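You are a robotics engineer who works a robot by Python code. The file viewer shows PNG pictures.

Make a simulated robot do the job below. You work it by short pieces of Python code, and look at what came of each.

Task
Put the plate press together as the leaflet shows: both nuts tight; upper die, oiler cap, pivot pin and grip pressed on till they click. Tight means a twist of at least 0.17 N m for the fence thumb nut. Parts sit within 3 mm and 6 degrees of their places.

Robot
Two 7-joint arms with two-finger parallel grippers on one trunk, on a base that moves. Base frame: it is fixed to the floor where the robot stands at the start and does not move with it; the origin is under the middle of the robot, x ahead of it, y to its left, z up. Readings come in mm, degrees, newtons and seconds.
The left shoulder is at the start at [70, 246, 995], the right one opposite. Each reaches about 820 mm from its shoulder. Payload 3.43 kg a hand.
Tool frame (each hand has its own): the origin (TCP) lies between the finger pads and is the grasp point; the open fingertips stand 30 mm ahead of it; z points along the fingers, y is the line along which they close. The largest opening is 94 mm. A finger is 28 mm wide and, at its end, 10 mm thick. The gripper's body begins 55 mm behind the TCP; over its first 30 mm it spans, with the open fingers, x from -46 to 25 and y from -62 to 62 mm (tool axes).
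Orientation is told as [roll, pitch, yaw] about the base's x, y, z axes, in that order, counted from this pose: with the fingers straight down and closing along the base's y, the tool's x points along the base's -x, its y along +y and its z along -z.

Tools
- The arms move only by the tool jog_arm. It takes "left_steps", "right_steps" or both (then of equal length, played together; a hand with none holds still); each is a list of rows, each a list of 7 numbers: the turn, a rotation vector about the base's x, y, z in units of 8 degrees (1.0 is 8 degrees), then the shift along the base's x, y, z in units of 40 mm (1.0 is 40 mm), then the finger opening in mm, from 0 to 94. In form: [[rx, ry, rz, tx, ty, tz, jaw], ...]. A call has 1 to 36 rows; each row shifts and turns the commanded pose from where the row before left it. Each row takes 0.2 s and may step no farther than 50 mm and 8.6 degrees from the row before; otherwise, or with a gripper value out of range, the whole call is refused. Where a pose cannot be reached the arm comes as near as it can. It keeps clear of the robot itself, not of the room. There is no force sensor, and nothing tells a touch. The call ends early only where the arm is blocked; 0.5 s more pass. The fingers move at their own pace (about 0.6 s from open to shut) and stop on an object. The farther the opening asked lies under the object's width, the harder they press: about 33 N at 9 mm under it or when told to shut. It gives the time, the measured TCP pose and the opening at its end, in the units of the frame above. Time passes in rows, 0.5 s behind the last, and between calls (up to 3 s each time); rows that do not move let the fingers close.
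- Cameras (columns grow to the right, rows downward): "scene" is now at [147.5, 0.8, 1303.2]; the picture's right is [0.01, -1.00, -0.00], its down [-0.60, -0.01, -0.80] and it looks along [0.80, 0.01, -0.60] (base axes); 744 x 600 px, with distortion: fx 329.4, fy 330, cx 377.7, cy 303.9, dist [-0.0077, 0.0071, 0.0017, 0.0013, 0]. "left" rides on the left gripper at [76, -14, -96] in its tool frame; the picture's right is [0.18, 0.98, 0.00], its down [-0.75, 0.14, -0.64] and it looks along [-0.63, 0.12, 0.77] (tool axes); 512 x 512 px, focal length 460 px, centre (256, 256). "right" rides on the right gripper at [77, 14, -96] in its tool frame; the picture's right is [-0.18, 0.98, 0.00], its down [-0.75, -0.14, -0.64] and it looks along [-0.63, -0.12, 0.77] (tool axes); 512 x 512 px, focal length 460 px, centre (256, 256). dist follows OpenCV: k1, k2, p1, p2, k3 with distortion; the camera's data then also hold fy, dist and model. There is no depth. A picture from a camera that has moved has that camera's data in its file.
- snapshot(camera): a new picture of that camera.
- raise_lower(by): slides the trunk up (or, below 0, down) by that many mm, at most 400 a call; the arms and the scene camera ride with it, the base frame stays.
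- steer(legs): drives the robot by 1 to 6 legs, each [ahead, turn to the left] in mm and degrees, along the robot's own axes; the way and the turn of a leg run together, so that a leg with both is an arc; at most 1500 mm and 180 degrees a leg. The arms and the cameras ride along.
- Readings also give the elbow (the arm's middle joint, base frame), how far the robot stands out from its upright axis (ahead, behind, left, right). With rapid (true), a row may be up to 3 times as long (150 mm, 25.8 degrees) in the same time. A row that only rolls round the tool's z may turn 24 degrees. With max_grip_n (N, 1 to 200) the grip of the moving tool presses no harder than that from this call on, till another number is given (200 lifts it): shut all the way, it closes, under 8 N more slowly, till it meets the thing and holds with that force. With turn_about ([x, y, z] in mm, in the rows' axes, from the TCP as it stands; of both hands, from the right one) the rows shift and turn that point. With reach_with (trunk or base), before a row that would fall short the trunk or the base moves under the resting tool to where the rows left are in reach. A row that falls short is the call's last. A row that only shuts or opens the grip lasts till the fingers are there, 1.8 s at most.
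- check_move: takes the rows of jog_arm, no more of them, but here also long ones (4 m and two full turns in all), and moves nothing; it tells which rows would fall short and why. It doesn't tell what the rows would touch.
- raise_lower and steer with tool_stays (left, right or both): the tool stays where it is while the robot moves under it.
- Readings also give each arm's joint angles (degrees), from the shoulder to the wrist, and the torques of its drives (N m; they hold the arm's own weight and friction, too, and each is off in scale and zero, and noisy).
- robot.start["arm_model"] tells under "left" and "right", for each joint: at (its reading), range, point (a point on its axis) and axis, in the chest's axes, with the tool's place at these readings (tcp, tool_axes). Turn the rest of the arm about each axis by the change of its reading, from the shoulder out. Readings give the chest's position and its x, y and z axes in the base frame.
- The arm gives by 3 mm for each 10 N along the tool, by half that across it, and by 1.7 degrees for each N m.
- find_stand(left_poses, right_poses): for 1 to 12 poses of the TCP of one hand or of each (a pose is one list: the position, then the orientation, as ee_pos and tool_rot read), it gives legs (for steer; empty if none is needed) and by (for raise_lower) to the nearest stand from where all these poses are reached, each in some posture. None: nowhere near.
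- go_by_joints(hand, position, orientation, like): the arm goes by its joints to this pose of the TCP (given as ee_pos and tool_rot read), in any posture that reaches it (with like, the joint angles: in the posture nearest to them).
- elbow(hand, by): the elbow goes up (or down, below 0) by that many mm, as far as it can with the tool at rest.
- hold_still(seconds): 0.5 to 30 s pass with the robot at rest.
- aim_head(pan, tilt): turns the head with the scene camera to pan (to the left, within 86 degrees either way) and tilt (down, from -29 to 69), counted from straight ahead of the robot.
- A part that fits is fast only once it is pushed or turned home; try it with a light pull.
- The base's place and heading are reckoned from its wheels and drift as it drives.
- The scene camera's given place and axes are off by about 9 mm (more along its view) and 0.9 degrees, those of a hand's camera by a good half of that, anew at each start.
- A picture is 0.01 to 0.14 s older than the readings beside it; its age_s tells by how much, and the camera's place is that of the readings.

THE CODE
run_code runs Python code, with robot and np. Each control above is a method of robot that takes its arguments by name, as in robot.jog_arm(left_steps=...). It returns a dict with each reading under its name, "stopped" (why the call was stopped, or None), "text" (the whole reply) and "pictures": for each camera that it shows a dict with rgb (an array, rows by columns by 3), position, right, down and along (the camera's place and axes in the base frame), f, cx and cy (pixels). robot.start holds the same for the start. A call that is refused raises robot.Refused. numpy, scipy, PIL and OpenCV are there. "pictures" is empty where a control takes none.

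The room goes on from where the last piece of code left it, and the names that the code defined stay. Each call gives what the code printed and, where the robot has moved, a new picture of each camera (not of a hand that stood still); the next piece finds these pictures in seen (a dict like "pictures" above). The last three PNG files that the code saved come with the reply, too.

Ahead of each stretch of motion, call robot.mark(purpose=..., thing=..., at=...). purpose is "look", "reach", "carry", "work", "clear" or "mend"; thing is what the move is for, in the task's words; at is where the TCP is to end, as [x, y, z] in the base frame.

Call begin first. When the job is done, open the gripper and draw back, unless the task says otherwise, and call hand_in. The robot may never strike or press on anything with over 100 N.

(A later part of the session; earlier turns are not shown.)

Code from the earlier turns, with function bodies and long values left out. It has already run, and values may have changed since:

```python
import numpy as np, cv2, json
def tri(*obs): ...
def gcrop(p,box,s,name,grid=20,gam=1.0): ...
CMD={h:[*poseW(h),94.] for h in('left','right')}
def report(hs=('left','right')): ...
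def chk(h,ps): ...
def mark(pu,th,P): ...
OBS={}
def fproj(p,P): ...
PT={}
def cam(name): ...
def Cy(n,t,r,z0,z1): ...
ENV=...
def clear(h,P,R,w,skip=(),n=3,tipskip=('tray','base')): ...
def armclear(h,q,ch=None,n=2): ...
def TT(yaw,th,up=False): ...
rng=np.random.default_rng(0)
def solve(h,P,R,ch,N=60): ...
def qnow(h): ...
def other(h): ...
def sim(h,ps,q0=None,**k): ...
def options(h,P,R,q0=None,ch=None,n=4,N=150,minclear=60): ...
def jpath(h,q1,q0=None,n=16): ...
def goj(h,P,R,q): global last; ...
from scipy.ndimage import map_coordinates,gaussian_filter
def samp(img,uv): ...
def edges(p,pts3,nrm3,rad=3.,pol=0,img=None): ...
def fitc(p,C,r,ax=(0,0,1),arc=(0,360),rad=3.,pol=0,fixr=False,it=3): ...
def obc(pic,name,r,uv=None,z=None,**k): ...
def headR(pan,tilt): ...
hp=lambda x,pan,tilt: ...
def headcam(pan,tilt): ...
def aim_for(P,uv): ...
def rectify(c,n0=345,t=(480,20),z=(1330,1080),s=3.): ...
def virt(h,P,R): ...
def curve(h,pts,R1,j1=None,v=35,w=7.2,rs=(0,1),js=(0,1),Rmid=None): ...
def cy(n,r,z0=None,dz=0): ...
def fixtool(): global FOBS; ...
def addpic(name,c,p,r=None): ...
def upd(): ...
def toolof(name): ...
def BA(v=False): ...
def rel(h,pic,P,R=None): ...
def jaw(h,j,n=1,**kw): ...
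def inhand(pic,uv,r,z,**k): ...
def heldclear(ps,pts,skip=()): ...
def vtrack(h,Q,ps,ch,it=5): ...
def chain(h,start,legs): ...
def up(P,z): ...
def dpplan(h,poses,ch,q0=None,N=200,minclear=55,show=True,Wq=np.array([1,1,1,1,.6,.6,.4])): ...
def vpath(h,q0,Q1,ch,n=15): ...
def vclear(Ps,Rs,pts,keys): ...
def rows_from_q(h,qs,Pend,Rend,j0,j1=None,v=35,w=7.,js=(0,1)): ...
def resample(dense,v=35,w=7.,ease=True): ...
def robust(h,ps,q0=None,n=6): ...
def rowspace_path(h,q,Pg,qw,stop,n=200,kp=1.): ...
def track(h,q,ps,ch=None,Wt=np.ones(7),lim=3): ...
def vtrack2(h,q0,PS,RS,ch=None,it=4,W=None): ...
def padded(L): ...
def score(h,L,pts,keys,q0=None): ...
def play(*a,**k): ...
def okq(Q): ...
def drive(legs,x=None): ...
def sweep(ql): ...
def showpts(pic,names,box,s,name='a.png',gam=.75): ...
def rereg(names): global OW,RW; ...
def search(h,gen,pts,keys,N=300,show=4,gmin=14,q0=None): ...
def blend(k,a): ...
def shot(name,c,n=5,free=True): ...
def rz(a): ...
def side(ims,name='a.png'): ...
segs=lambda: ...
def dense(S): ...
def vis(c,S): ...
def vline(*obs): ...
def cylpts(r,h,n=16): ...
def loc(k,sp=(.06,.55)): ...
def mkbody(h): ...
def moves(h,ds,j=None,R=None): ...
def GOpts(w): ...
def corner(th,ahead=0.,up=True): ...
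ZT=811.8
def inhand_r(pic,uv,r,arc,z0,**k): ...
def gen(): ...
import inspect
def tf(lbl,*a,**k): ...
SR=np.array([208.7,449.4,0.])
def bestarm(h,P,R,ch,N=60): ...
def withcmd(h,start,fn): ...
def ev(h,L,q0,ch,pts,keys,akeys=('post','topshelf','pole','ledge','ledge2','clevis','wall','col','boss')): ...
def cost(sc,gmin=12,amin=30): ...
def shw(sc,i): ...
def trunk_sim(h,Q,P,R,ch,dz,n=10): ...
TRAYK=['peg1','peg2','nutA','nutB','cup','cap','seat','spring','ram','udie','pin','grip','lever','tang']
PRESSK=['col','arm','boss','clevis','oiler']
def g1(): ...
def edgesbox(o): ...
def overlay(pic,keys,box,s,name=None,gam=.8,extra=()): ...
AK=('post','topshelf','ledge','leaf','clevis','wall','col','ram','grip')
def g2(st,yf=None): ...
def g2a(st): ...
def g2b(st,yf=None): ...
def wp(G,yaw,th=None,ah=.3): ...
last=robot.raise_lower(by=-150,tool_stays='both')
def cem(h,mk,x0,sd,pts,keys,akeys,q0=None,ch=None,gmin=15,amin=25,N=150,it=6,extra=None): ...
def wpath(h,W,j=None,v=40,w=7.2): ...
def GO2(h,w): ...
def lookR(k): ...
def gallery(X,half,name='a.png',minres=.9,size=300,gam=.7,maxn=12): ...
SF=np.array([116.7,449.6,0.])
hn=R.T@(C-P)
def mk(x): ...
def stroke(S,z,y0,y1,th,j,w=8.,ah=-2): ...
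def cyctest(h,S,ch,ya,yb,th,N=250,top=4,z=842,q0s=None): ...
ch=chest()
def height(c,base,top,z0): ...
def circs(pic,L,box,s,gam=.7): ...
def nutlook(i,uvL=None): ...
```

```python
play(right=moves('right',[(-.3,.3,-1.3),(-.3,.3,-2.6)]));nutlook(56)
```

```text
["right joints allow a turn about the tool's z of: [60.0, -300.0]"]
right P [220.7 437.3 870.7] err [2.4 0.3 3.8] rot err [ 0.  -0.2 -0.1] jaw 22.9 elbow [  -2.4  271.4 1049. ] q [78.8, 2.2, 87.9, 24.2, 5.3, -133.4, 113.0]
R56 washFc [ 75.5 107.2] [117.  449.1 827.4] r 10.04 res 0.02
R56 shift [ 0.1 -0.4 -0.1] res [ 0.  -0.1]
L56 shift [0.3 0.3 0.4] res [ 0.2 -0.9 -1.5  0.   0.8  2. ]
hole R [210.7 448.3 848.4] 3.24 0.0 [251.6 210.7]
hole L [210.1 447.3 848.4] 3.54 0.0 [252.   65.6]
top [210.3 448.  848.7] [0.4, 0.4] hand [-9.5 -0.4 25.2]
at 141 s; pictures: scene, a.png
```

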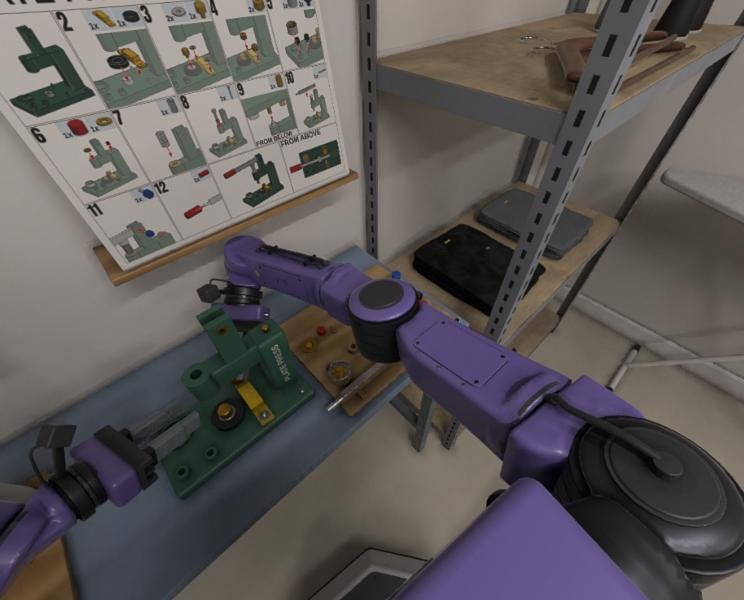

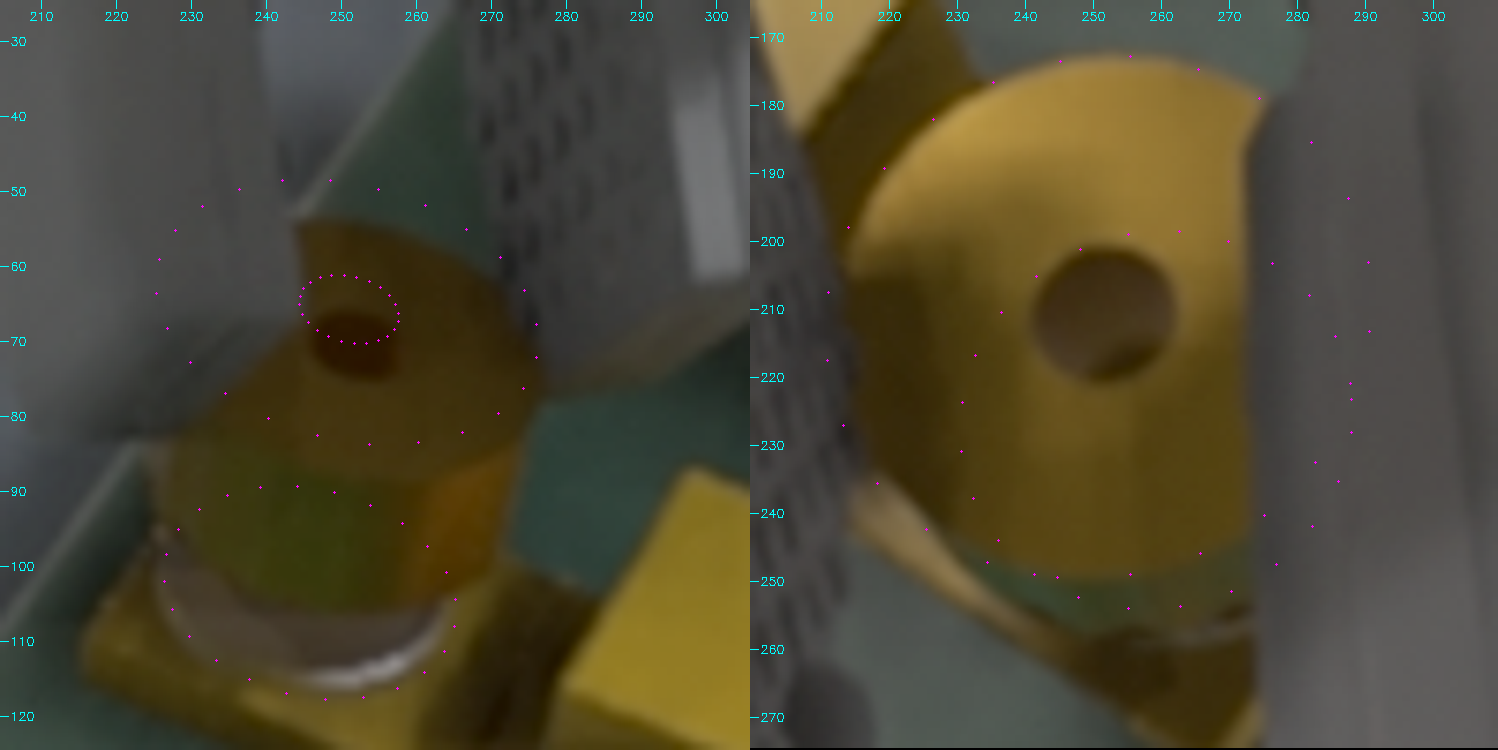

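```python
Pc,Rc,_=CMD['right'];G=Pc+Rc@hn;print(G)
for y in(130,126,122,120,118,116,114):
    R_=TT(y,55,True);P_=G+[.5,1.2,3.5]-R_@hn;print(y,clear('right',P_,R_,29,('studR','washR','fenceP','nutA')))
```

```text
[208.2 448.2 844.3]
130 [(4.0, 'fenceB*'), (16.0, 'col*'), (30.2, 'arm')]
126 [(3.5, 'fenceB*'), (12.0, 'col'), (26.6, 'arm')]
122 [(3.4, 'fenceB*'), (7.4, 'col'), (23.0, 'arm')]
120 [(3.4, 'fenceB*'), (5.2, 'col'), (21.3, 'arm')]
118 [(2.9, 'col'), (3.4, 'fenceB*'), (19.7, 'arm')]
116 [(0.7, 'col'), (3.4, 'fenceB*'), (18.1, 'arm')]
114 [(-1.4, 'col'), (3.4, 'fenceB*'), (16.6, 'arm')]
at 141 s; pictures: none, as the robot has not moved
```

```python
ps=[]
for y in(128,124,120):
    R_=TT(y,55,True);ps.append((G+[0,0,1.0]-R_@hn,R_,0))
ps+= [ps[-1],(ps[-1][0]+[0,0,1.2],ps[-1][1],29.5)]
mark('work','thumb nut',ps[-1][0]);play(right=ps)
shot('L57','left');shot('R57','right')
side([gcrop(cam('L57'),(205,25,305,125),7.5,None,10,.7),gcrop(cam('R57'),(195,160,315,280),6.25,None,10,.7)])
```

```text
["right joints allow a turn about the tool's z of: [70.0, -310.0]"]
right P [216.2 436.3 869.2] err [0.5 1.1 0.1] rot err [-0.1 -0.1  0.2] jaw 30.1 elbow [ -17.8  198.  1049.4] q [79.4, 17.1, 86.4, 48.5, -4.6, -107.6, 110.9]
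at 142 s; pictures: scene, right, a.png
```

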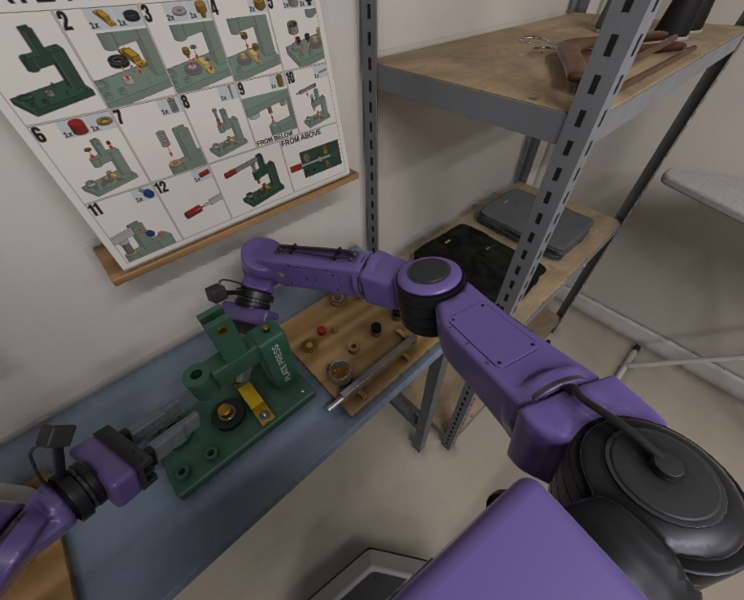

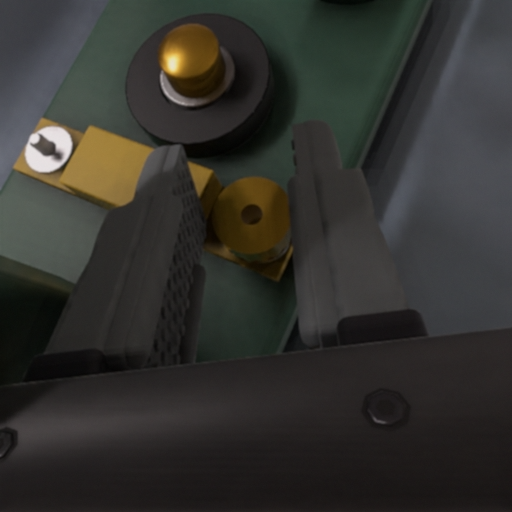

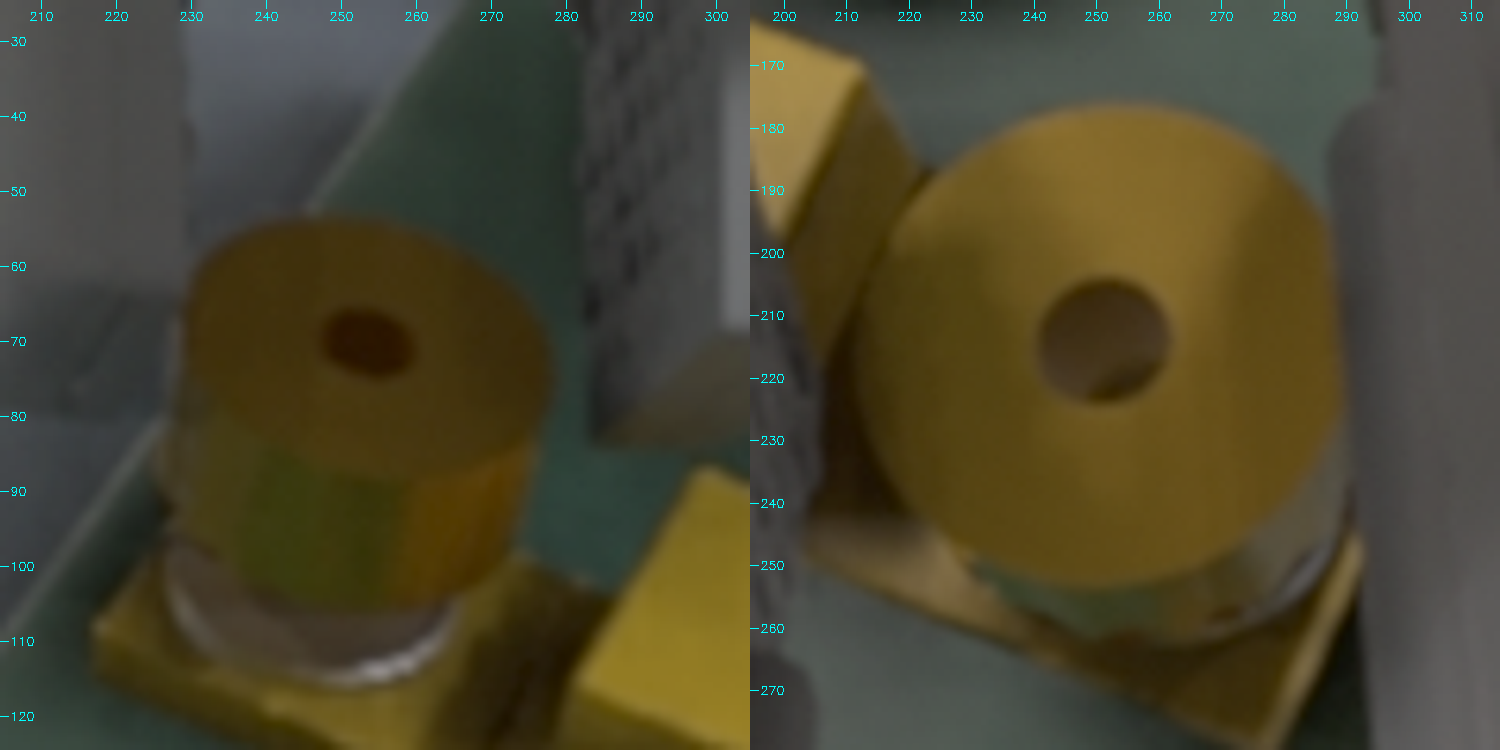

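```python
ENV['nutR']=Cy(208.7,449.4,12.7,827.4,847);ENV.pop('nutA');TRAYK.remove('nutA')
for th in(55,58):
    for y in(-20,-10,0,10):
        P_,R_=wp([*PT['nutB'][:2],ZT+8.5],y,th,-1.5);print(th,y,clear('right',P_,R_,32,('nutB',),2),bestarm('right',P_,R_,ch,40)[:2])
```

```text
55 -20 [(1.7, 'ramfoot*'), (7.4, 'ramhead*')] (56, 17)
55 -10 [(2.8, 'ramfoot*'), (7.9, 'ramhead*')] (53, 32)
55 0 [(5.6, 'ramfoot*'), (9.5, 'ramhead*')] (50, 35)
55 10 [(8.7, 'ramfoot*'), (10.8, 'ram*')] (65, 28)
58 -20 [(1.7, 'ramfoot*'), (7.5, 'ramhead*')] (90, 31)
58 -10 [(2.8, 'ramfoot*'), (8.1, 'ramhead*')] (56, 32)
58 0 [(5.6, 'ramfoot*'), (7.4, 'peg2')] (48, 34)
58 10 [(5.5, 'grip'), (8.5, 'peg2')] (44, 38)
at 142 s; pictures: none, as the robot has not moved
```

```python
THB=57
Pn,Rn=wp([*PT['nutB'][:2],ZT+8.5],3,THB,-1.5);hv=Pn+[-8,-1,22];P0,R0,_=CMD['right']
def mk(x): return wpath('right',[(P0+[3,-1,12],R0,29.5),(*wp(x[0:3],x[3],x[4]),30),(*wp(x[5:8],x[8],x[9]),30),(*wp(x[10:13],x[13],x[14]),30),(*wp(x[15:18],x[18],x[19]),32),(hv,Rn,32)],v=38)
ps=cem('right',mk,[226,425,863,109,59, 240,369,871,95,58, 185,300,872,72,61, 190,190,885,25,62],[4,6,4,3,3, 6,8,6,4,4, 10,10,8,6,4, 14,20,10,8,4],GO2('right',30),['cap','seat','ram','pin','cup','grip','peg1','udie','spring','peg2']+PRESSK,AK+('spring',),gmin=14,amin=22,it=6)
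sim('right',ps,skip=('studR','fenceP','fenceB','washR','nutR'));chk('right',ps)
for i in range(4):
    o=track('right',qnow('right')+rng.normal(0,.5,7),ps,Wt=np.exp(rng.normal(0,.5,7)));Q=np.array([a[0] for a in o]);print(Q[-1].round(),round(max(a[1] for a in o),1),min(armclear('right',q,n=1)[0] for q in Q),min([d for q in Q for d,k in armclear('right',q,n=19) if k=='post']))
cyctest('right',SF,ch,52,-62,THB,top=4);cyctest('right',SF,(ch[0]+[0,0,150],ch[1]),52,-62,THB,top=3)
```

```text
27.9 [228.5, 429.7, 856.9, 113.1, 58.7, 238.6, 360.6, 870.2, 91.1, 57.5, 191.4, 292.6, 875.3, 66.5, 60.8, 201.2, 214.9, 865.8, 14.8, 72.7] {'err': 0, 'mg': 22, 'step': 18, 'arm': 17, 'grip': 14, 'n': 19, 'body': 0, 'q': [122, 71, 31, 112, 8, 24, 82]}
 arm [(16, 'ram', 3), (18, 'ledge', 2), (35, 'post', 7)] grip [(14.9, 'grip', 18), (14.9, 'ram*', 17), (15.1, 'nutB*', 18), (16.8, 'col*', 1)] arms 83 jmargin 22 end q [122, 71, 31, 112, 8, 24, 82]
every row is in reach
[136.  54.   9. 112. -22.  24. 128.] 0.0 (16, 'ram') 39
[119.  73.  35. 112.  11.  25.  77.] 0.1 (16, 'ram') 34
[ 93.  78.  64. 112.  20.  28.  59.] 0.1 (16, 'ram') 34
[ 99.  78.  59. 112.  19.  27.  61.] 0.1 (16, 'ram') 34
    6 [113, 47, 40, 129, -16, 17, 99] {'err': 0, 'mg': 7, 'step': 13, 'arm': 62, 'grip': 283, 'n': 90, 'body': 0, 'q': [112, 48, 41, 129, -12, 16, 94]} q6 16.0 143.0
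    11 [120, 40, 32, 129, -37, 20, 124] {'err': 0, 'mg': 7, 'step': 13, 'arm': 74, 'grip': 283, 'n': 90, 'body': 5, 'q': [121, 39, 31, 129, -40, 21, 127]} q6 20.0 126.0
    12 [100, 55, 54, 129, 15, 17, 59] {'err': 0, 'mg': 4, 'step': 13, 'arm': 56, 'grip': 283, 'n': 90, 'body': 0, 'q': [101, 54, 53, 129, 14, 17, 61]} q6 17.0 160.0
    21 [129, 25, 22, 129, -59, 32, 151] {'err': 0, 'mg': 3, 'step': 12, 'arm': 87, 'grip': 283, 'n': 90, 'body': 12, 'q': [128, 26, 22, 129, -57, 31, 149]} q6 29.0 114.0
    1 [81, 42, 49, 110, -52, 21, 116] {'err': 0, 'mg': 17, 'step': 13, 'arm': 71, 'grip': 283, 'n': 90, 'body': 0, 'q': [79, 43, 51, 110, -50, 19, 112]} q6 19.0 147.0
    2 [56, 51, 78, 110, 2, 12, 50] {'err': 0, 'mg': 12, 'step': 11, 'arm': 83, 'grip': 283, 'n': 90, 'body': 0, 'q': [53, 51, 81, 110, 8, 12, 43]} q6 12.0 152.0
    8 [68, 48, 64, 110, -29, 14, 87] {'err': 0, 'mg': 4, 'step': 12, 'arm': 71, 'grip': 283, 'n': 90, 'body': 0, 'q': [67, 49, 66, 110, -26, 13, 84]} q6 13.0 160.0
at 142 s; pictures: scene
```

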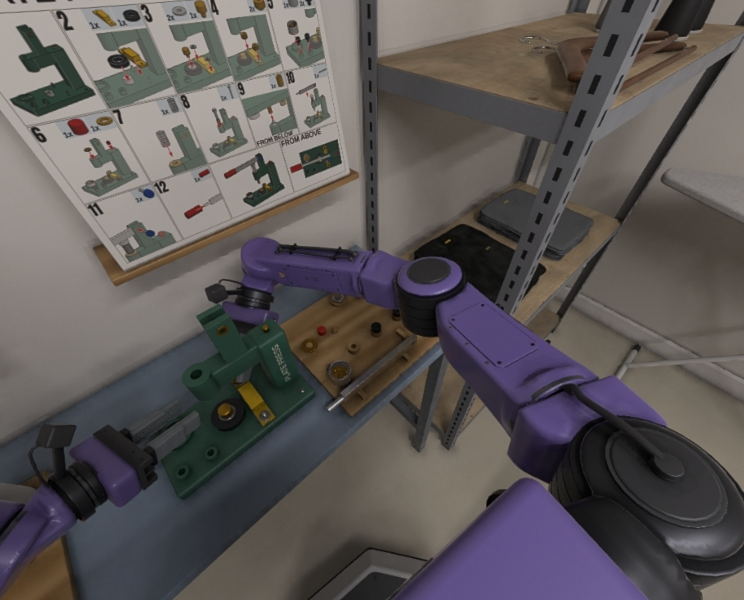

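```python
YA,YB=-66,-112
Pg,Rg=wp([208.7,449.4,842.5],YA,70,-2.5)
pl=wpath('left',[(*wp([199,495,860],-74,70,-2.5),33),(*wp([206,465,849],-70,70,-2.5),33),(Pg,Rg,33)],v=14)
q_=sim('left',pl,skip=('studR','washR','nutR'));print(len(pl));chk('left',pl)
for i,p in enumerate(pl):print(i,clear('left',*p,skip=('studR','washR')))
cyc=(stroke(SR,840,YA,YB,70,26)+stroke(SR,840,YB,YA,70,31))*8
o=track('left',q_,cyc);QQ=np.array([a[0] for a in o]);print(QQ[11::12].round(),QQ[5::12].round());print([armclear('left',q,n=1)[0] for q in QQ[5::12]],max(a[1] for a in o))
```

```text
arm [(37, 'pole', 0), (49, 'sock2', 8), (50, 'tpins', 0)] grip [(2.4, 'boss', 7), (4.1, 'fenceB*', 8), (7.7, 'ringP', 8), (11.8, 'ldieP*', 3)] arms -33 jmargin 19 end q [124, -2, 15, 109, 145, -61, 21]
9
every row is in reach
0 [(22.9, 'boss*'), (23.3, 'ldieP*'), (32.2, 'anvil*')]
1 [(16.1, 'ldieP*'), (19.5, 'boss*'), (28.4, 'anvil*')]
2 [(13.9, 'ldieP*'), (16.8, 'boss*'), (26.6, 'anvil*')]
3 [(11.8, 'ldieP*'), (14.5, 'boss*'), (24.4, 'anvil*')]
4 [(13.0, 'ldieP*'), (13.1, 'boss*'), (22.1, 'fenceB*')]
5 [(10.7, 'boss'), (12.6, 'nutR*'), (12.7, 'ldieP*')]
6 [(3.1, 'boss'), (3.8, 'nutR*'), (8.9, 'fenceB*')]
7 [(2.4, 'boss'), (2.8, 'nutR*'), (5.7, 'fenceB*')]
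8 [(2.4, 'boss'), (3.8, 'nutR*'), (4.1, 'fenceB*')]
[[123.  -0.  16. 109. 144. -59.  19.]
 [122.   2.  17. 109. 143. -57.  17.]
 [121.   4.  19. 109. 142. -55.  14.]
 [120.   7.  21. 109. 140. -53.  11.]
 [119.  10.  22. 109. 139. -50.   9.]
 [118.  12.  24. 109. 138. -48.   6.]
 [117.  15.  27. 109. 136. -45.   2.]
 [115.  18.  29. 109. 135. -42.  -1.]] [[109.  -4.   8.  70.  93. -89.  67.]
 [108.  -3.   9.  70.  91. -88.  67.]
 [108.  -1.  11.  70.  89. -86.  67.]
 [108.   0.  13.  70.  86. -85.  67.]
 [108.   1.  15.  70.  83. -84.  67.]
 [107.   3.  17.  70.  81. -82.  68.]
 [107.   4.  18.  70.  78. -81.  68.]
 [106.   6.  20.  70.  75. -80.  68.]]
[(36, 'ledge2'), (35, 'ledge2'), (35, 'ledge2'), (34, 'ledge2'), (33, 'ledge2'), (29, 'pole'), (24, 'pole'), (19, 'pole')] 0.030247744016891162
at 142 s; pictures: scene
```

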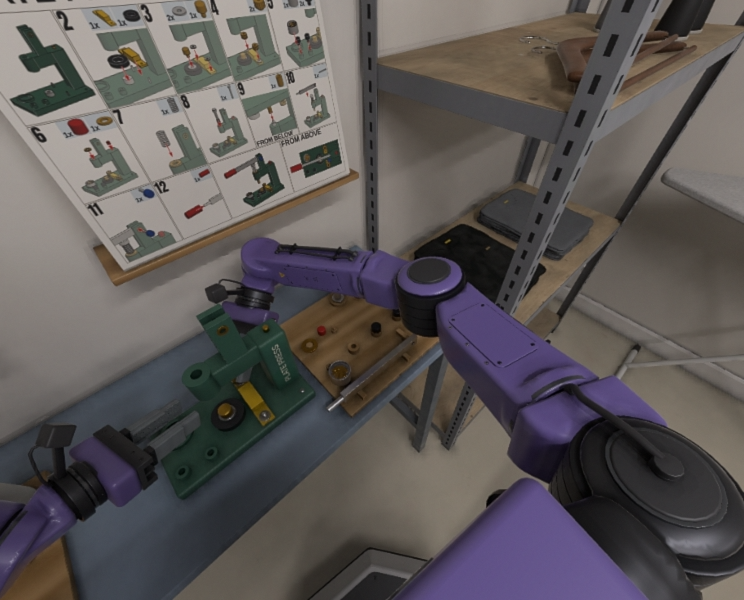

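```python
THL=71
Pg,Rg=wp([208.7,449.4,842],YA,THL,-2.5)
pl=wpath('left',[(*wp([199,495,859],-74,THL,-2.5),33),(*wp([206,467,847.5],-70,THL,-2.5),33),(Pg,Rg,33)],v=12)
sim('left',pl,skip=('studR','washR','nutR'));pl=[tuple(CMD['left'])]*4+pl
mark('reach','thumb nut',Pg);play(left=pl,right=ps)
shot('L58','left');shot('R58','right');shot('S58','scene')
cL=cam('L58');P,R=toolof('L58');print(P,Pg)
C,r_=tf('nut',cL,np.array([208.7,449.4,847]),12.3,arc=(0,360));print('corner',P+R@corner(THL,-2.5))
showpts('L58',['washRc','washFc','bolt'],(0,0,512,512),2)
```

```text
arm [(36, 'pole', 0), (46, 'sock2', 9), (49, 'tpins', 0)] grip [(3.6, 'fenceB*', 9), (4.6, 'boss', 9), (5.6, 'ringP', 9), (9.9, 'ldieP*', 6)] arms -33 jmargin 18 end q [123, -2, 15, 109, 146, -62, 20]
["left joints allow a turn about the tool's z of: [60.0, -250.0]", "right joints allow a turn about the tool's z of: [120.0, -330.0]"]
left P [201.2 468.  864.2] err [ 0.8 -0.2 -0.5] rot err [0.1 0.  0.1] jaw 33.1 elbow [  42.7  728.6 1232.4] q [122.6, -2.0, 15.2, 108.7, 145.9, -61.6, 20.4]
right P [207.8 130.7 871.1] err [-0.4  1.3  1.2] rot err [-0.1 -0.1  0.1] jaw 32.1 elbow [-216.8   17.1 1153.5] q [126.1, 69.1, 26.3, 112.2, 5.0, 23.6, 86.9]
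[200.8 467.7 864.9] [200.3 468.2 864.7]
nut [209.  448.5 847. ] 12.53 0.1 [247.1 215.6]
corner [209.1 448.9 842.1]
at 147 s; pictures: scene, right, left, a.png
```

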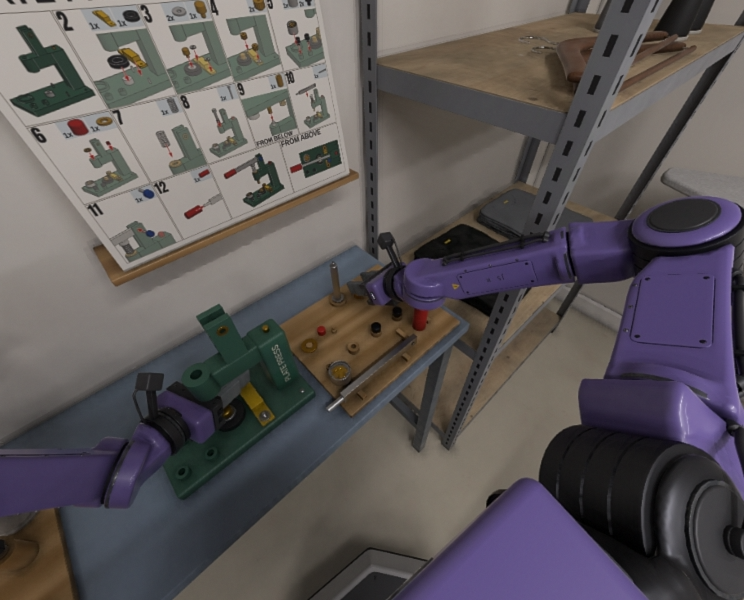

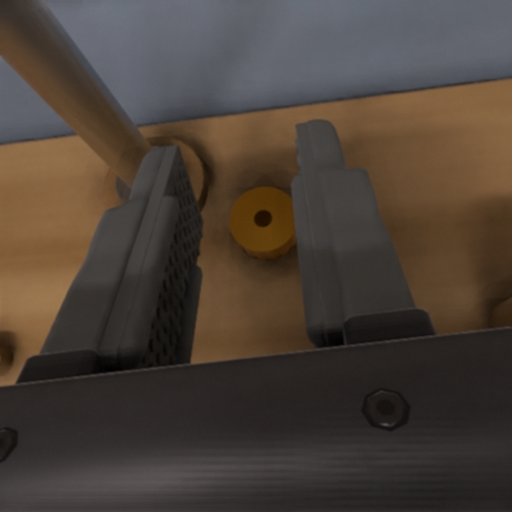

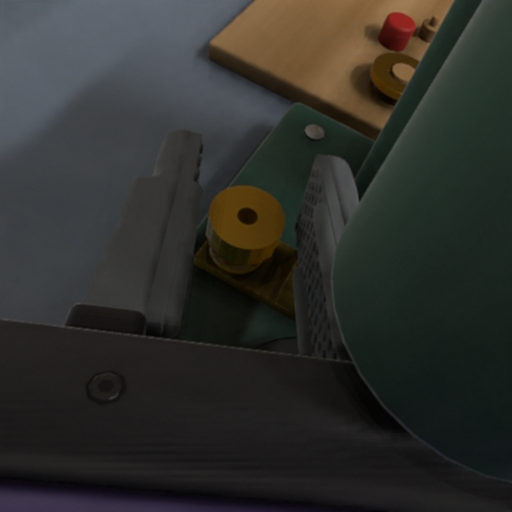

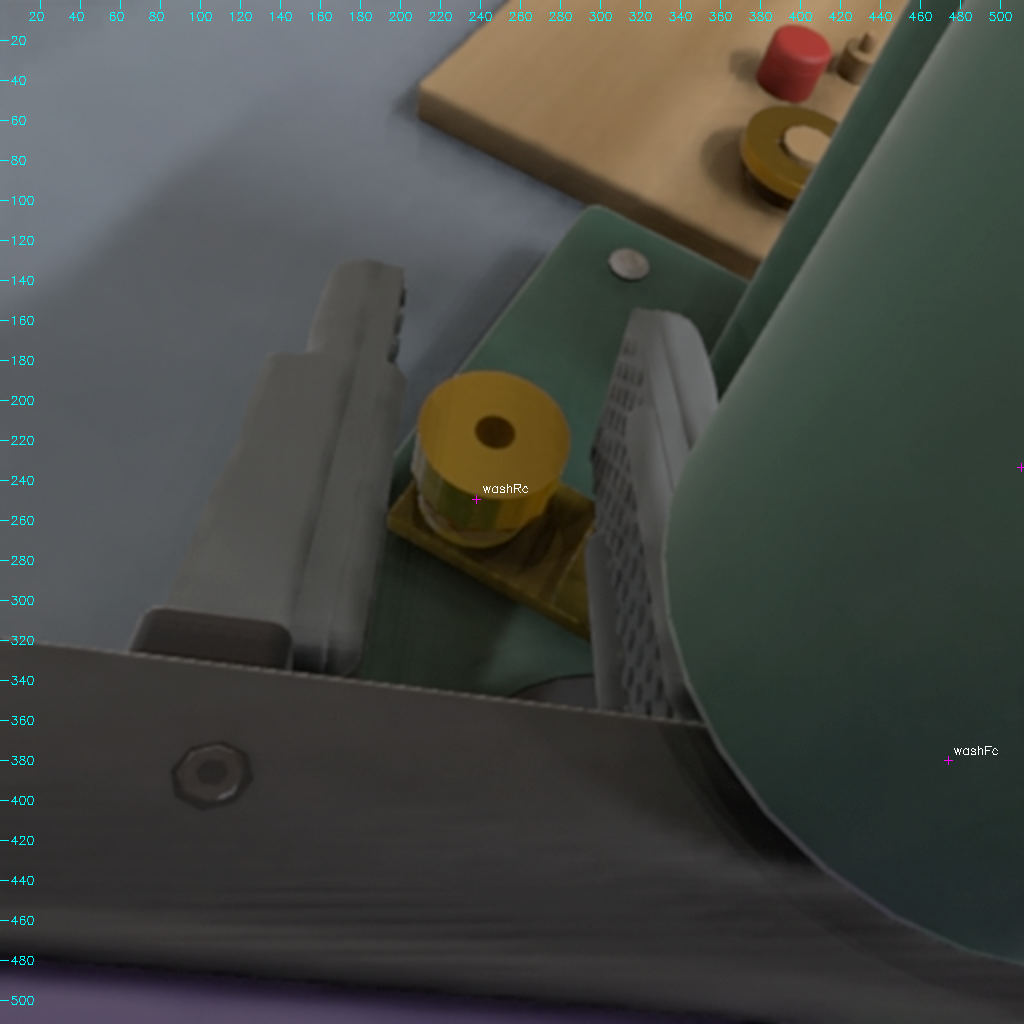

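```python
SL=np.array([208.6,449.0]);ZL=841.
def turn(S,z,y0,y1,th,j,ah,w=8.): 
    n=int(np.ceil(abs(y1-y0)/w));return [(*wp([S[0],S[1],z],y,th,ah),j) for y in np.linspace(y0,y1,n+1)[1:]]
a=wp([*SL,ZL],YA,THL,-2.5)
ps=[(*a,33),(*a,19)]+turn(SL,ZL,YA,YB,THL,19,-2.5)
sim('left',ps,skip=('studR','washR','nutR'),w=26)
mark('work','thumb nut',ps[-1][0]);play(left=ps[:2]);shot('L59','left',free=False);play(left=ps[2:]);shot('L60','left',free=False)
side([gcrop(cam('L59'),(190,165,310,285),6,None,10,.6),gcrop(cam('L60'),(190,165,310,285),6,None,10,.6)])
```

```text
arm [(37, 'ledge2', 7), (45, 'sock2', 0), (51, 'pole', 6)] grip [(2.4, 'fenceB*', 2), (4.6, 'ringP', 0), (5.4, 'boss', 0), (8.4, 'ldieP*', 3)] arms 224 jmargin 18 end q [108, -3, 8, 69, 94, -89, 67]
["left joints allow a turn about the tool's z of: [60.0, -250.0]"]
left P [201.  467.9 864.2] err [0.8 0.1 0.5] rot err [ 0.1 -0.   0.1] jaw 22.8 elbow [  42.7  728.6 1232.4] q [122.6, -2.0, 15.2, 108.7, 145.9, -61.6, 20.4]
["left joints allow a turn about the tool's z of: [240.0, -100.0]"]
left P [215.9 467.4 863.6] err [-0.4 -0.6 -0.1] rot err [-0.2  0.  -0.1] jaw 21.8 elbow [  66.3  723.1 1161.2] q [107.5, -2.9, 9.0, 68.8, 92.8, -88.9, 67.3]
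at 149 s; pictures: scene, left, a.png
```

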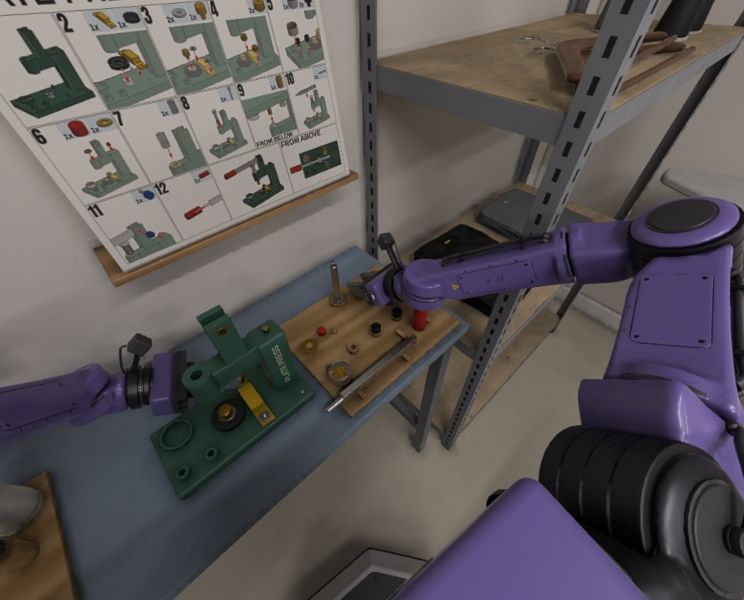

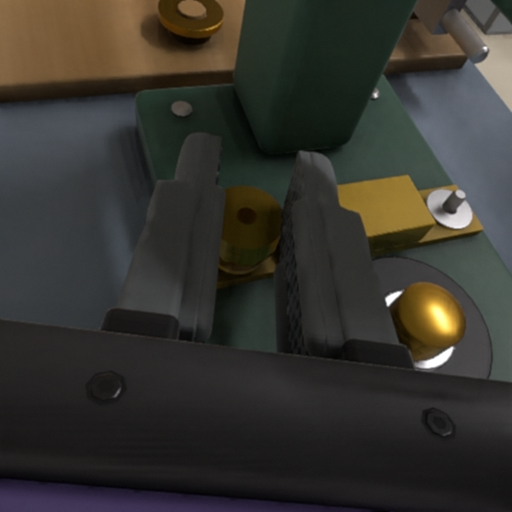

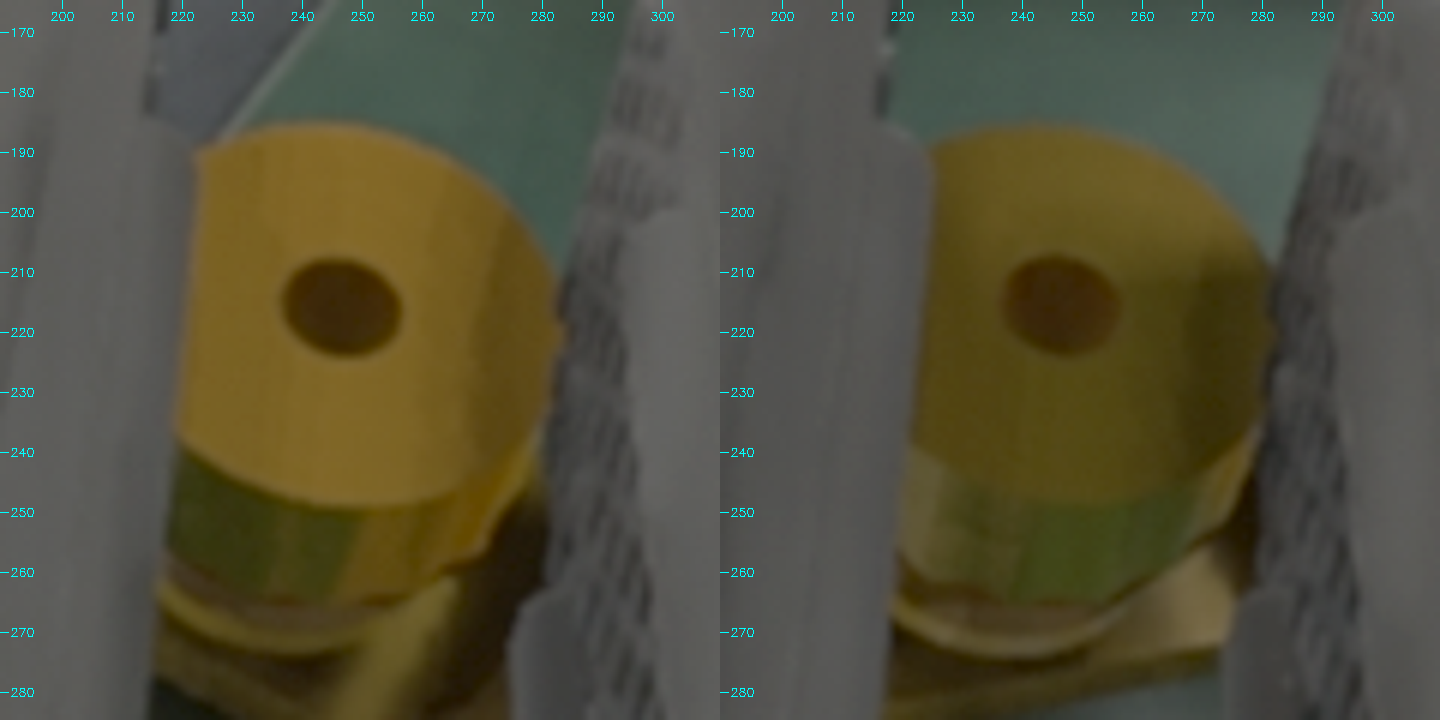

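```python
def cycle(h,S,z,ya,yb,th,ah,jo,jc,feed=.8,first_back=True):
    ps=[]
    if first_back:
        P_,R_,_=CMD[h];ps+=[(P_,R_,jo)]
    ps+=turn(S,z,yb,ya,th,jo,ah);ps+=[ps[-1],(ps[-1][0],ps[-1][1],jc)]
    t=turn(S,z,ya,yb,th,jc,ah);ps+=[(p[0]-[0,0,feed*min(1,(i+1)/2)],p[1],p[2]) for i,p in enumerate(t)]
    return ps
def nuth(k,S=SR,arcw=None,yaw=None,z0=846):
    c=cam(k);P,R=toolof(k);f=R[:,2].copy();yaw=np.degrees(np.arctan2(f[1],f[0]));b=yaw+180
    W,_,e=fitc(c,np.array([S[0],S[1],825.7]),10.15,arc=(b-35,b+35),fixr=True,rad=2.5)
    C,r,e2=fitc(c,np.array([S[0],S[1],z0]),3.2,rad=3,pol=1)
    uv=fproj(c,C)[0];zs=np.arange(838,852,.02);d=np.linalg.norm(fproj(c,np.c_[np.full_like(zs,W[0]),np.full_like(zs,W[1]),zs])-uv,axis=1)
    d0=np.linalg.norm(fproj(c,np.c_[np.full_like(zs,S[0]),np.full_like(zs,S[1]),zs])-uv,axis=1)
    print(k,'washer',W.round(1),'hole px',uv.round(1),'top by washer %.2f'%zs[d.argmin()],'(%.1f)'%d.min(),'top by pose %.2f'%zs[d0.argmin()])
for k in('L58','L59','L60'):nuth(k)
for i in range(3):
    ps=cycle('left',SL,ZL-.2*i,YA,YB,THL,-2.5,31,19);play(left=ps);shot('L6%d'%(i+1),'left',free=False);nuth('L6%d'%(i+1));print(armclear('left',qnow('left')))
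    if last['stopped']:break
side([gcrop(cam(k),(200,175,300,285),3.7,None,10,.6) for k in('L60','L61','L62','L63')])
```

```text
Traceback (most recent call last):
  File "code183", line 15, in <module>
    for k in('L58','L59','L60'):nuth(k)
                                ~~~~^^^
  File "code183", line 10, in nuth
    W,_,e=fitc(c,np.array([S[0],S[1],825.7]),10.15,arc=(b-35,b+35),fixr=True,rad=2.5)
          ~~~~^^^^^^^^^^^^^^^^^^^^^^^^^^^^^^^^^^^^^^^^^^^^^^^^^^^^^^^^^^^^^^^^^^^^^^^
  File "code31", line 22, in fitc
    s=least_squares(lambda x:np.r_[f(x),x[2]*1e-3],np.zeros(3),loss='cauchy',f_scale=.35);C=C+s.x[0]*u+s.x[1]*v;r=r+(0 if fixr else s.x[2])
ValueError: Residuals are not finite in the initial point.
at 149 s; pictures: none, as the robot has not moved
```

```python
_src=inspect.getsource(fitc).replace("w=np.clip(g/np.percentile(g,70),0,1)","w=np.clip(g/max(np.percentile(g,70),.3*g.max(),1e-6),0,1)");exec(_src)
def nuth(k,S=SR,z0=846,show=False):
    c=cam(k);P,R=toolof(k);d=c['position'][:2]-S[:2];b=np.degrees(np.arctan2(d[1],d[0]))
    C,r,e2=fitc(c,np.array([S[0],S[1],z0]),3.2,rad=4,pol=1,it=4)
    C,r,e2=fitc(c,C,3.2,rad=2,pol=1)
    uv=fproj(c,C)[0];zs=np.arange(838,852,.02);L=lambda W:np.c_[np.full_like(zs,W[0]),np.full_like(zs,W[1]),zs]
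    d0=np.linalg.norm(fproj(c,L(S))-uv,axis=1)
    # profile down the near side
    a=np.radians(b+np.linspace(-14,14,9));z=np.arange(836,820,-.1);img=gaussian_filter(c['rgb'].astype(float),(.4,.4,0))
    pr=np.mean([samp(img,fproj(c,np.c_[np.full_like(z,S[0]+10.15*np.cos(x)),np.full_like(z,S[1]+10.15*np.sin(x)),z])) for x in a],0).sum(1)
    g=np.gradient(gaussian_filter(pr,2));m=(z<828.5)&(z>822.5);ze=z[m][g[m].argmin()];zt=zs[d0.argmin()]
    print(k,'hole px',uv.round(1),'top by pose %.2f (%.1f)'%(zt,d0.min()),'washer lower edge %.1f'%ze,'=> top %.2f'%(zt+(825.7-ze)*.93))
    if show:print(np.c_[z,pr][::4].round(1).T)
for k in('L58','L59','L60'):nuth(k,show=k=='L60')
```

```text
L58 hole px [247.1 215.6] top by pose 848.28 (0.1) washer lower edge 827.9 => top 846.23
L59 hole px [246.5 215.8] top by pose 848.90 (0.7) washer lower edge 828.5 => top 846.30
L60 hole px [246.4 215.4] top by pose 848.78 (1.3) washer lower edge 828.1 => top 846.55
[[836.  835.6 835.2 834.8 834.4 834.  833.6 833.2 832.8 832.4 832.  831.6 831.2 830.8 830.4 830.  829.6 829.2 828.8 828.4 828.  827.6 827.2 826.8 826.4 826.
  825.6 825.2 824.8 824.4 824.  823.6 823.2 822.8 822.4 822.  821.6 821.2 820.8 820.4]
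 [ 57.2  55.7  53.1  50.1  48.5  49.5  51.9  54.5  56.9  59.3  61.2  63.5  67.2  74.5  84.3  94.  100.3 100.7  93.6  79.4  60.6  42.7  31.9  27.5  27.2  28.
   29.5  31.2  32.9  34.1  35.   36.3  37.2  37.8  38.2  38.7  39.   39.1  38.8  38.2]]
at 149 s; pictures: none, as the robot has not moved
```

```python
for i in range(3):
    ps=cycle('left',SL,ZL,YA,YB,THL,-2.5,31,19);play(left=ps);k='L6%d'%(i+1);shot(k,'left',free=False);nuth(k);print(armclear('left',qnow('left')))
    if last['stopped']:break
side([gcrop(cam(k),(200,175,300,285),3.7,None,10,.6) for k in('L60','L61','L62','L63')])
```

```text
["left joints allow a turn about the tool's z of: [240.0, -100.0]"]
left P [217.3 467.7 864.7] err [ 1.  -0.4  1.8] rot err [0.2 0.1 0.1] jaw 21.7 elbow [  66.7  724.8 1164.9] q [107.8, -2.2, 9.9, 69.0, 91.2, -88.1, 67.8]
L61 hole px [246.2 213.7] top by pose 848.46 (1.6) washer lower edge 828.5 => top 845.86
[(35, 'ledge2'), (45, 'pole')]
["left joints allow a turn about the tool's z of: [240.0, -100.0]"]
left P [216.4 469.  863.5] err [0.1 1.  0.6] rot err [ 0.1 -0.2 -0.3] jaw 21.7 elbow [  69.3  737.4 1166.9] q [107.1, -0.3, 12.5, 68.7, 87.4, -86.1, 67.4]
L62 hole px [246.6 212.6] top by pose 848.00 (0.3) washer lower edge 828.2 => top 845.67
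[(34, 'ledge2'), (38, 'pole')]
["left joints allow a turn about the tool's z of: [240.0, -100.0]"]
left P [216.5 468.8 863.7] err [0.2 0.8 0.8] rot err [ 0.1  0.2 -0.1] jaw 21.7 elbow [  69.6  741.4 1159.1] q [106.7, 1.2, 14.6, 68.6, 84.4, -84.7, 68.0]
L63 hole px [246.4 213.8] top by pose 847.54 (0.9) washer lower edge 827.7 => top 845.68
[(33, 'ledge2'), (33, 'pole')]
at 162 s; pictures: scene, a.png
```

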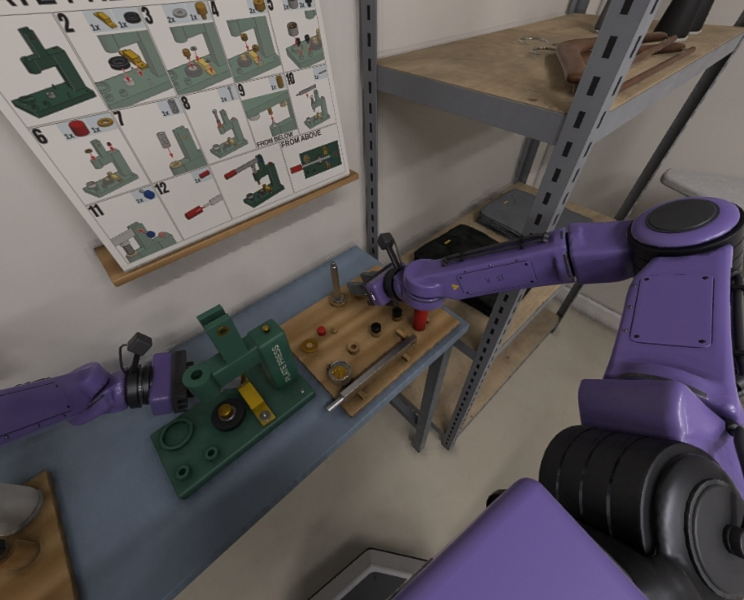

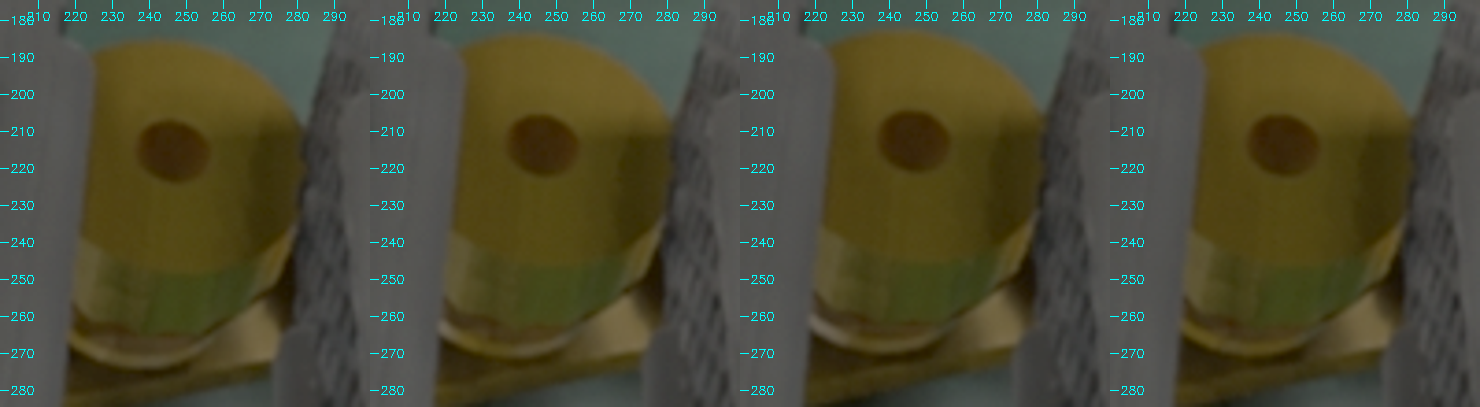

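```python
def cyc2(S,z,ya,yb,th,ah,jo,jc,dth=0,dz=0,feed=.8,nb=None):
    n=nb or int(np.ceil(abs(ya-yb)/8.4));ps=[]
    for s in np.arange(1,n+1)/n:
        b=np.sin(np.pi*s);ps.append((*wp([S[0],S[1],z+dz*b],yb+(ya-yb)*s,th+dth*b,ah),jo))
    ps+=[ps[-1],(ps[-1][0],ps[-1][1],jc)]
    t=turn(S,z,ya,yb,th,jc,ah,8.4);return ps+[(p[0]-[0,0,feed*min(1,(i+1)/2)],p[1],p[2]) for i,p in enumerate(t)]
q0=qnow('left')
for dth,dz in((0,0),(-2,0),(2,0),(-3,0),(3,1)):
    cy_=cyc2(SL,840.5,-62,-112,THL,-2.5,31,19,dth,dz);o=track('left',q0,cy_*4);QQ=np.array([a[0] for a in o]);n=len(cy_)
    print(dth,dz,QQ[n-1::n,1].round(1),'q5max',QQ[:,4].max().round(),min(clear('left',p[0],p[1],max(p[2],25),('studR','washR','nutR','fenceB'),1,())[0] for p in cy_),[armclear('left',q,n=1)[0] for q in QQ[n-1::n]][-1])
```

```text
0 0 [2.6 4.1 5.6 7.1] q5max 148.0 (4.1, 'ringP') (13, 'pole')
-2 0 [2.4 3.6 4.9 6.2] q5max 148.0 (4.1, 'ringP') (16, 'pole')
2 0 [2.9 4.6 6.3 7.9] q5max 148.0 (3.1, 'ringP') (10, 'pole')
-3 0 [2.3 3.4 4.5 5.7] q5max 148.0 (3.9, 'boss') (17, 'pole')
3 1 [2.9 4.7 6.5 8.2] q5max 148.0 (2.8, 'ringP') (9, 'pole')
at 162 s; pictures: none, as the robot has not moved
```

```python
for y in(-112,-88,-62):
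    P_,R_=wp([*SL,841],y,THL,-2.5);Q,pt,cl=solve('left',P_,R_,ch,500);m=(Q[:,5]<0)&(Q[:,4]>0)&(Q[:,0]>85)&(Q[:,1]<30);Q=Q[m];pt=pt[m];o=[];print(y)
    for i in np.argsort(Q[:,1]):
        if not o or Q[i,1]-o[-1]>3.5:o.append(Q[i,1]);print('  ',Q[i].round().astype(int).tolist(),pt[i,3].round(),[x for x in armclear('left',Q[i],n=9) if x[1] in('pole','boss','clevis')])
```

```text
-112
   [108, -13, -4, 69, 112, -100, 69] [  54.  680. 1166.] [(84, 'pole'), (98, 'boss')]
   [108, -8, 2, 69, 103, -95, 68] [  60.  698. 1168.] [(67, 'pole'), (103, 'boss')]
   [108, -5, 6, 69, 97, -91, 67] [  65.  714. 1168.] [(54, 'pole')]
   [107, -1, 11, 69, 89, -87, 67] [  69.  730. 1165.] [(40, 'pole')]
   [106, 3, 16, 69, 82, -83, 67] [  72.  746. 1161.] [(28, 'pole')]
   [105, 6, 22, 69, 74, -80, 68] [  75.  762. 1156.] [(15, 'pole')]
   [103, 10, 28, 69, 66, -76, 70] [  77.  779. 1148.] [(2, 'pole')]
   [101, 14, 33, 69, 58, -73, 72] [  78.  794. 1138.] [(-7, 'pole')]
   [98, 17, 40, 69, 49, -71, 74] [  78.  809. 1126.] [(-17, 'pole')]
   [95, 21, 48, 69, 39, -68, 78] [  77.  824. 1111.] [(-26, 'pole')]
   [90, 24, 57, 69, 27, -67, 83] [  74.  838. 1091.] [(-32, 'pole')]
-88
   [119, -16, -1, 94, 131, -84, 51] [  33.  668. 1215.] [(88, 'boss'), (90, 'pole')]
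   [119, -11, 2, 94, 125, -79, 48] [  40.  688. 1218.] [(85, 'pole'), (89, 'boss')]
   [118, -6, 6, 94, 119, -74, 46] [  48.  710. 1218.] [(70, 'pole'), (89, 'boss')]
   [118, -3, 9, 94, 114, -70, 44] [  52.  726. 1216.] [(58, 'pole'), (89, 'boss')]
   [117, 1, 12, 94, 109, -66, 42] [  57.  744. 1213.] [(45, 'pole'), (89, 'boss')]
   [116, 5, 15, 94, 105, -62, 41] [  60.  760. 1209.] [(34, 'pole'), (89, 'boss')]
   [115, 9, 19, 94, 99, -57, 40] [  63.  777. 1203.] [(22, 'pole'), (89, 'boss')]
   [114, 13, 22, 94, 94, -53, 40] [  66.  794. 1196.] [(12, 'pole'), (89, 'boss')]
   [112, 16, 26, 94, 88, -49, 39] [  67.  811. 1187.] [(3, 'pole'), (89, 'boss')]
   [110, 20, 30, 94, 81, -45, 40] [  68.  828. 1176.] [(-3, 'pole'), (89, 'boss')]
   [107, 24, 35, 94, 73, -40, 42] [  68.  846. 1162.] [(-7, 'pole'), (89, 'boss')]
   [104, 28, 40, 94, 64, -36, 44] [  66.  861. 1148.] [(-8, 'pole'), (89, 'boss')]
-62
   [125, -14, 10, 111, 160, -71, 29] [  19.  671. 1244.] [(70, 'boss')]
   [124, -7, 14, 111, 156, -66, 21] [  34.  703. 1242.] [(70, 'boss')]
   [122, -2, 17, 111, 153, -62, 15] [  43.  728. 1237.] [(70, 'boss'), (84, 'pole')]
   [119, 7, 22, 111, 149, -55, 6] [  55.  769. 1223.] [(55, 'pole'), (70, 'boss')]
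   [117, 11, 25, 111, 147, -52, 1] [  59.  787. 1215.] [(44, 'pole'), (70, 'boss')]
   [114, 18, 30, 111, 145, -46, -7] [  64.  817. 1197.] [(31, 'pole'), (70, 'boss')]
   [110, 23, 34, 111, 144, -42, -14] [  65.  839. 1180.] [(24, 'pole'), (70, 'boss')]
   [107, 26, 38, 111, 144, -38, -20] [  65.  856. 1165.] [(21, 'pole'), (70, 'boss')]
at 162 s; pictures: none, as the robot has not moved
```

```python
YA,YB=-62,-112
def elb(h,by):
    global last
    last=robot.elbow(hand=h,by=by);report([h]);print(last['stopped'],[l for l in last['text'].split('\n') if 'elbow' in l and not l.startswith(('left_','right_'))])
mark('work','thumb nut',CMD['left'][0])
jaw('left',31);elb('left',12);print(armclear('left',qnow('left')))
```

```text
["left joints allow a turn about the tool's z of: [240.0, -100.0]"]
left P [216.8 467.3 863.1] err [ 0.5 -0.8  0.2] rot err [ 0.1  0.2 -0.2] jaw 30.8 elbow [  69.6  741.4 1159.1] q [106.7, 1.2, 14.6, 68.7, 84.4, -84.7, 67.9]
left P [217.1 467.3 863.3] err [ 0.8 -0.7  0.4] rot err [ 0.1  0.2 -0.1] jaw 30.8 elbow [  69.6  741.4 1159.1] q [106.7, 1.2, 14.6, 68.7, 84.4, -84.7, 67.9]
None []
[(33, 'ledge2'), (33, 'pole')]
at 163 s; pictures: scene, left
```

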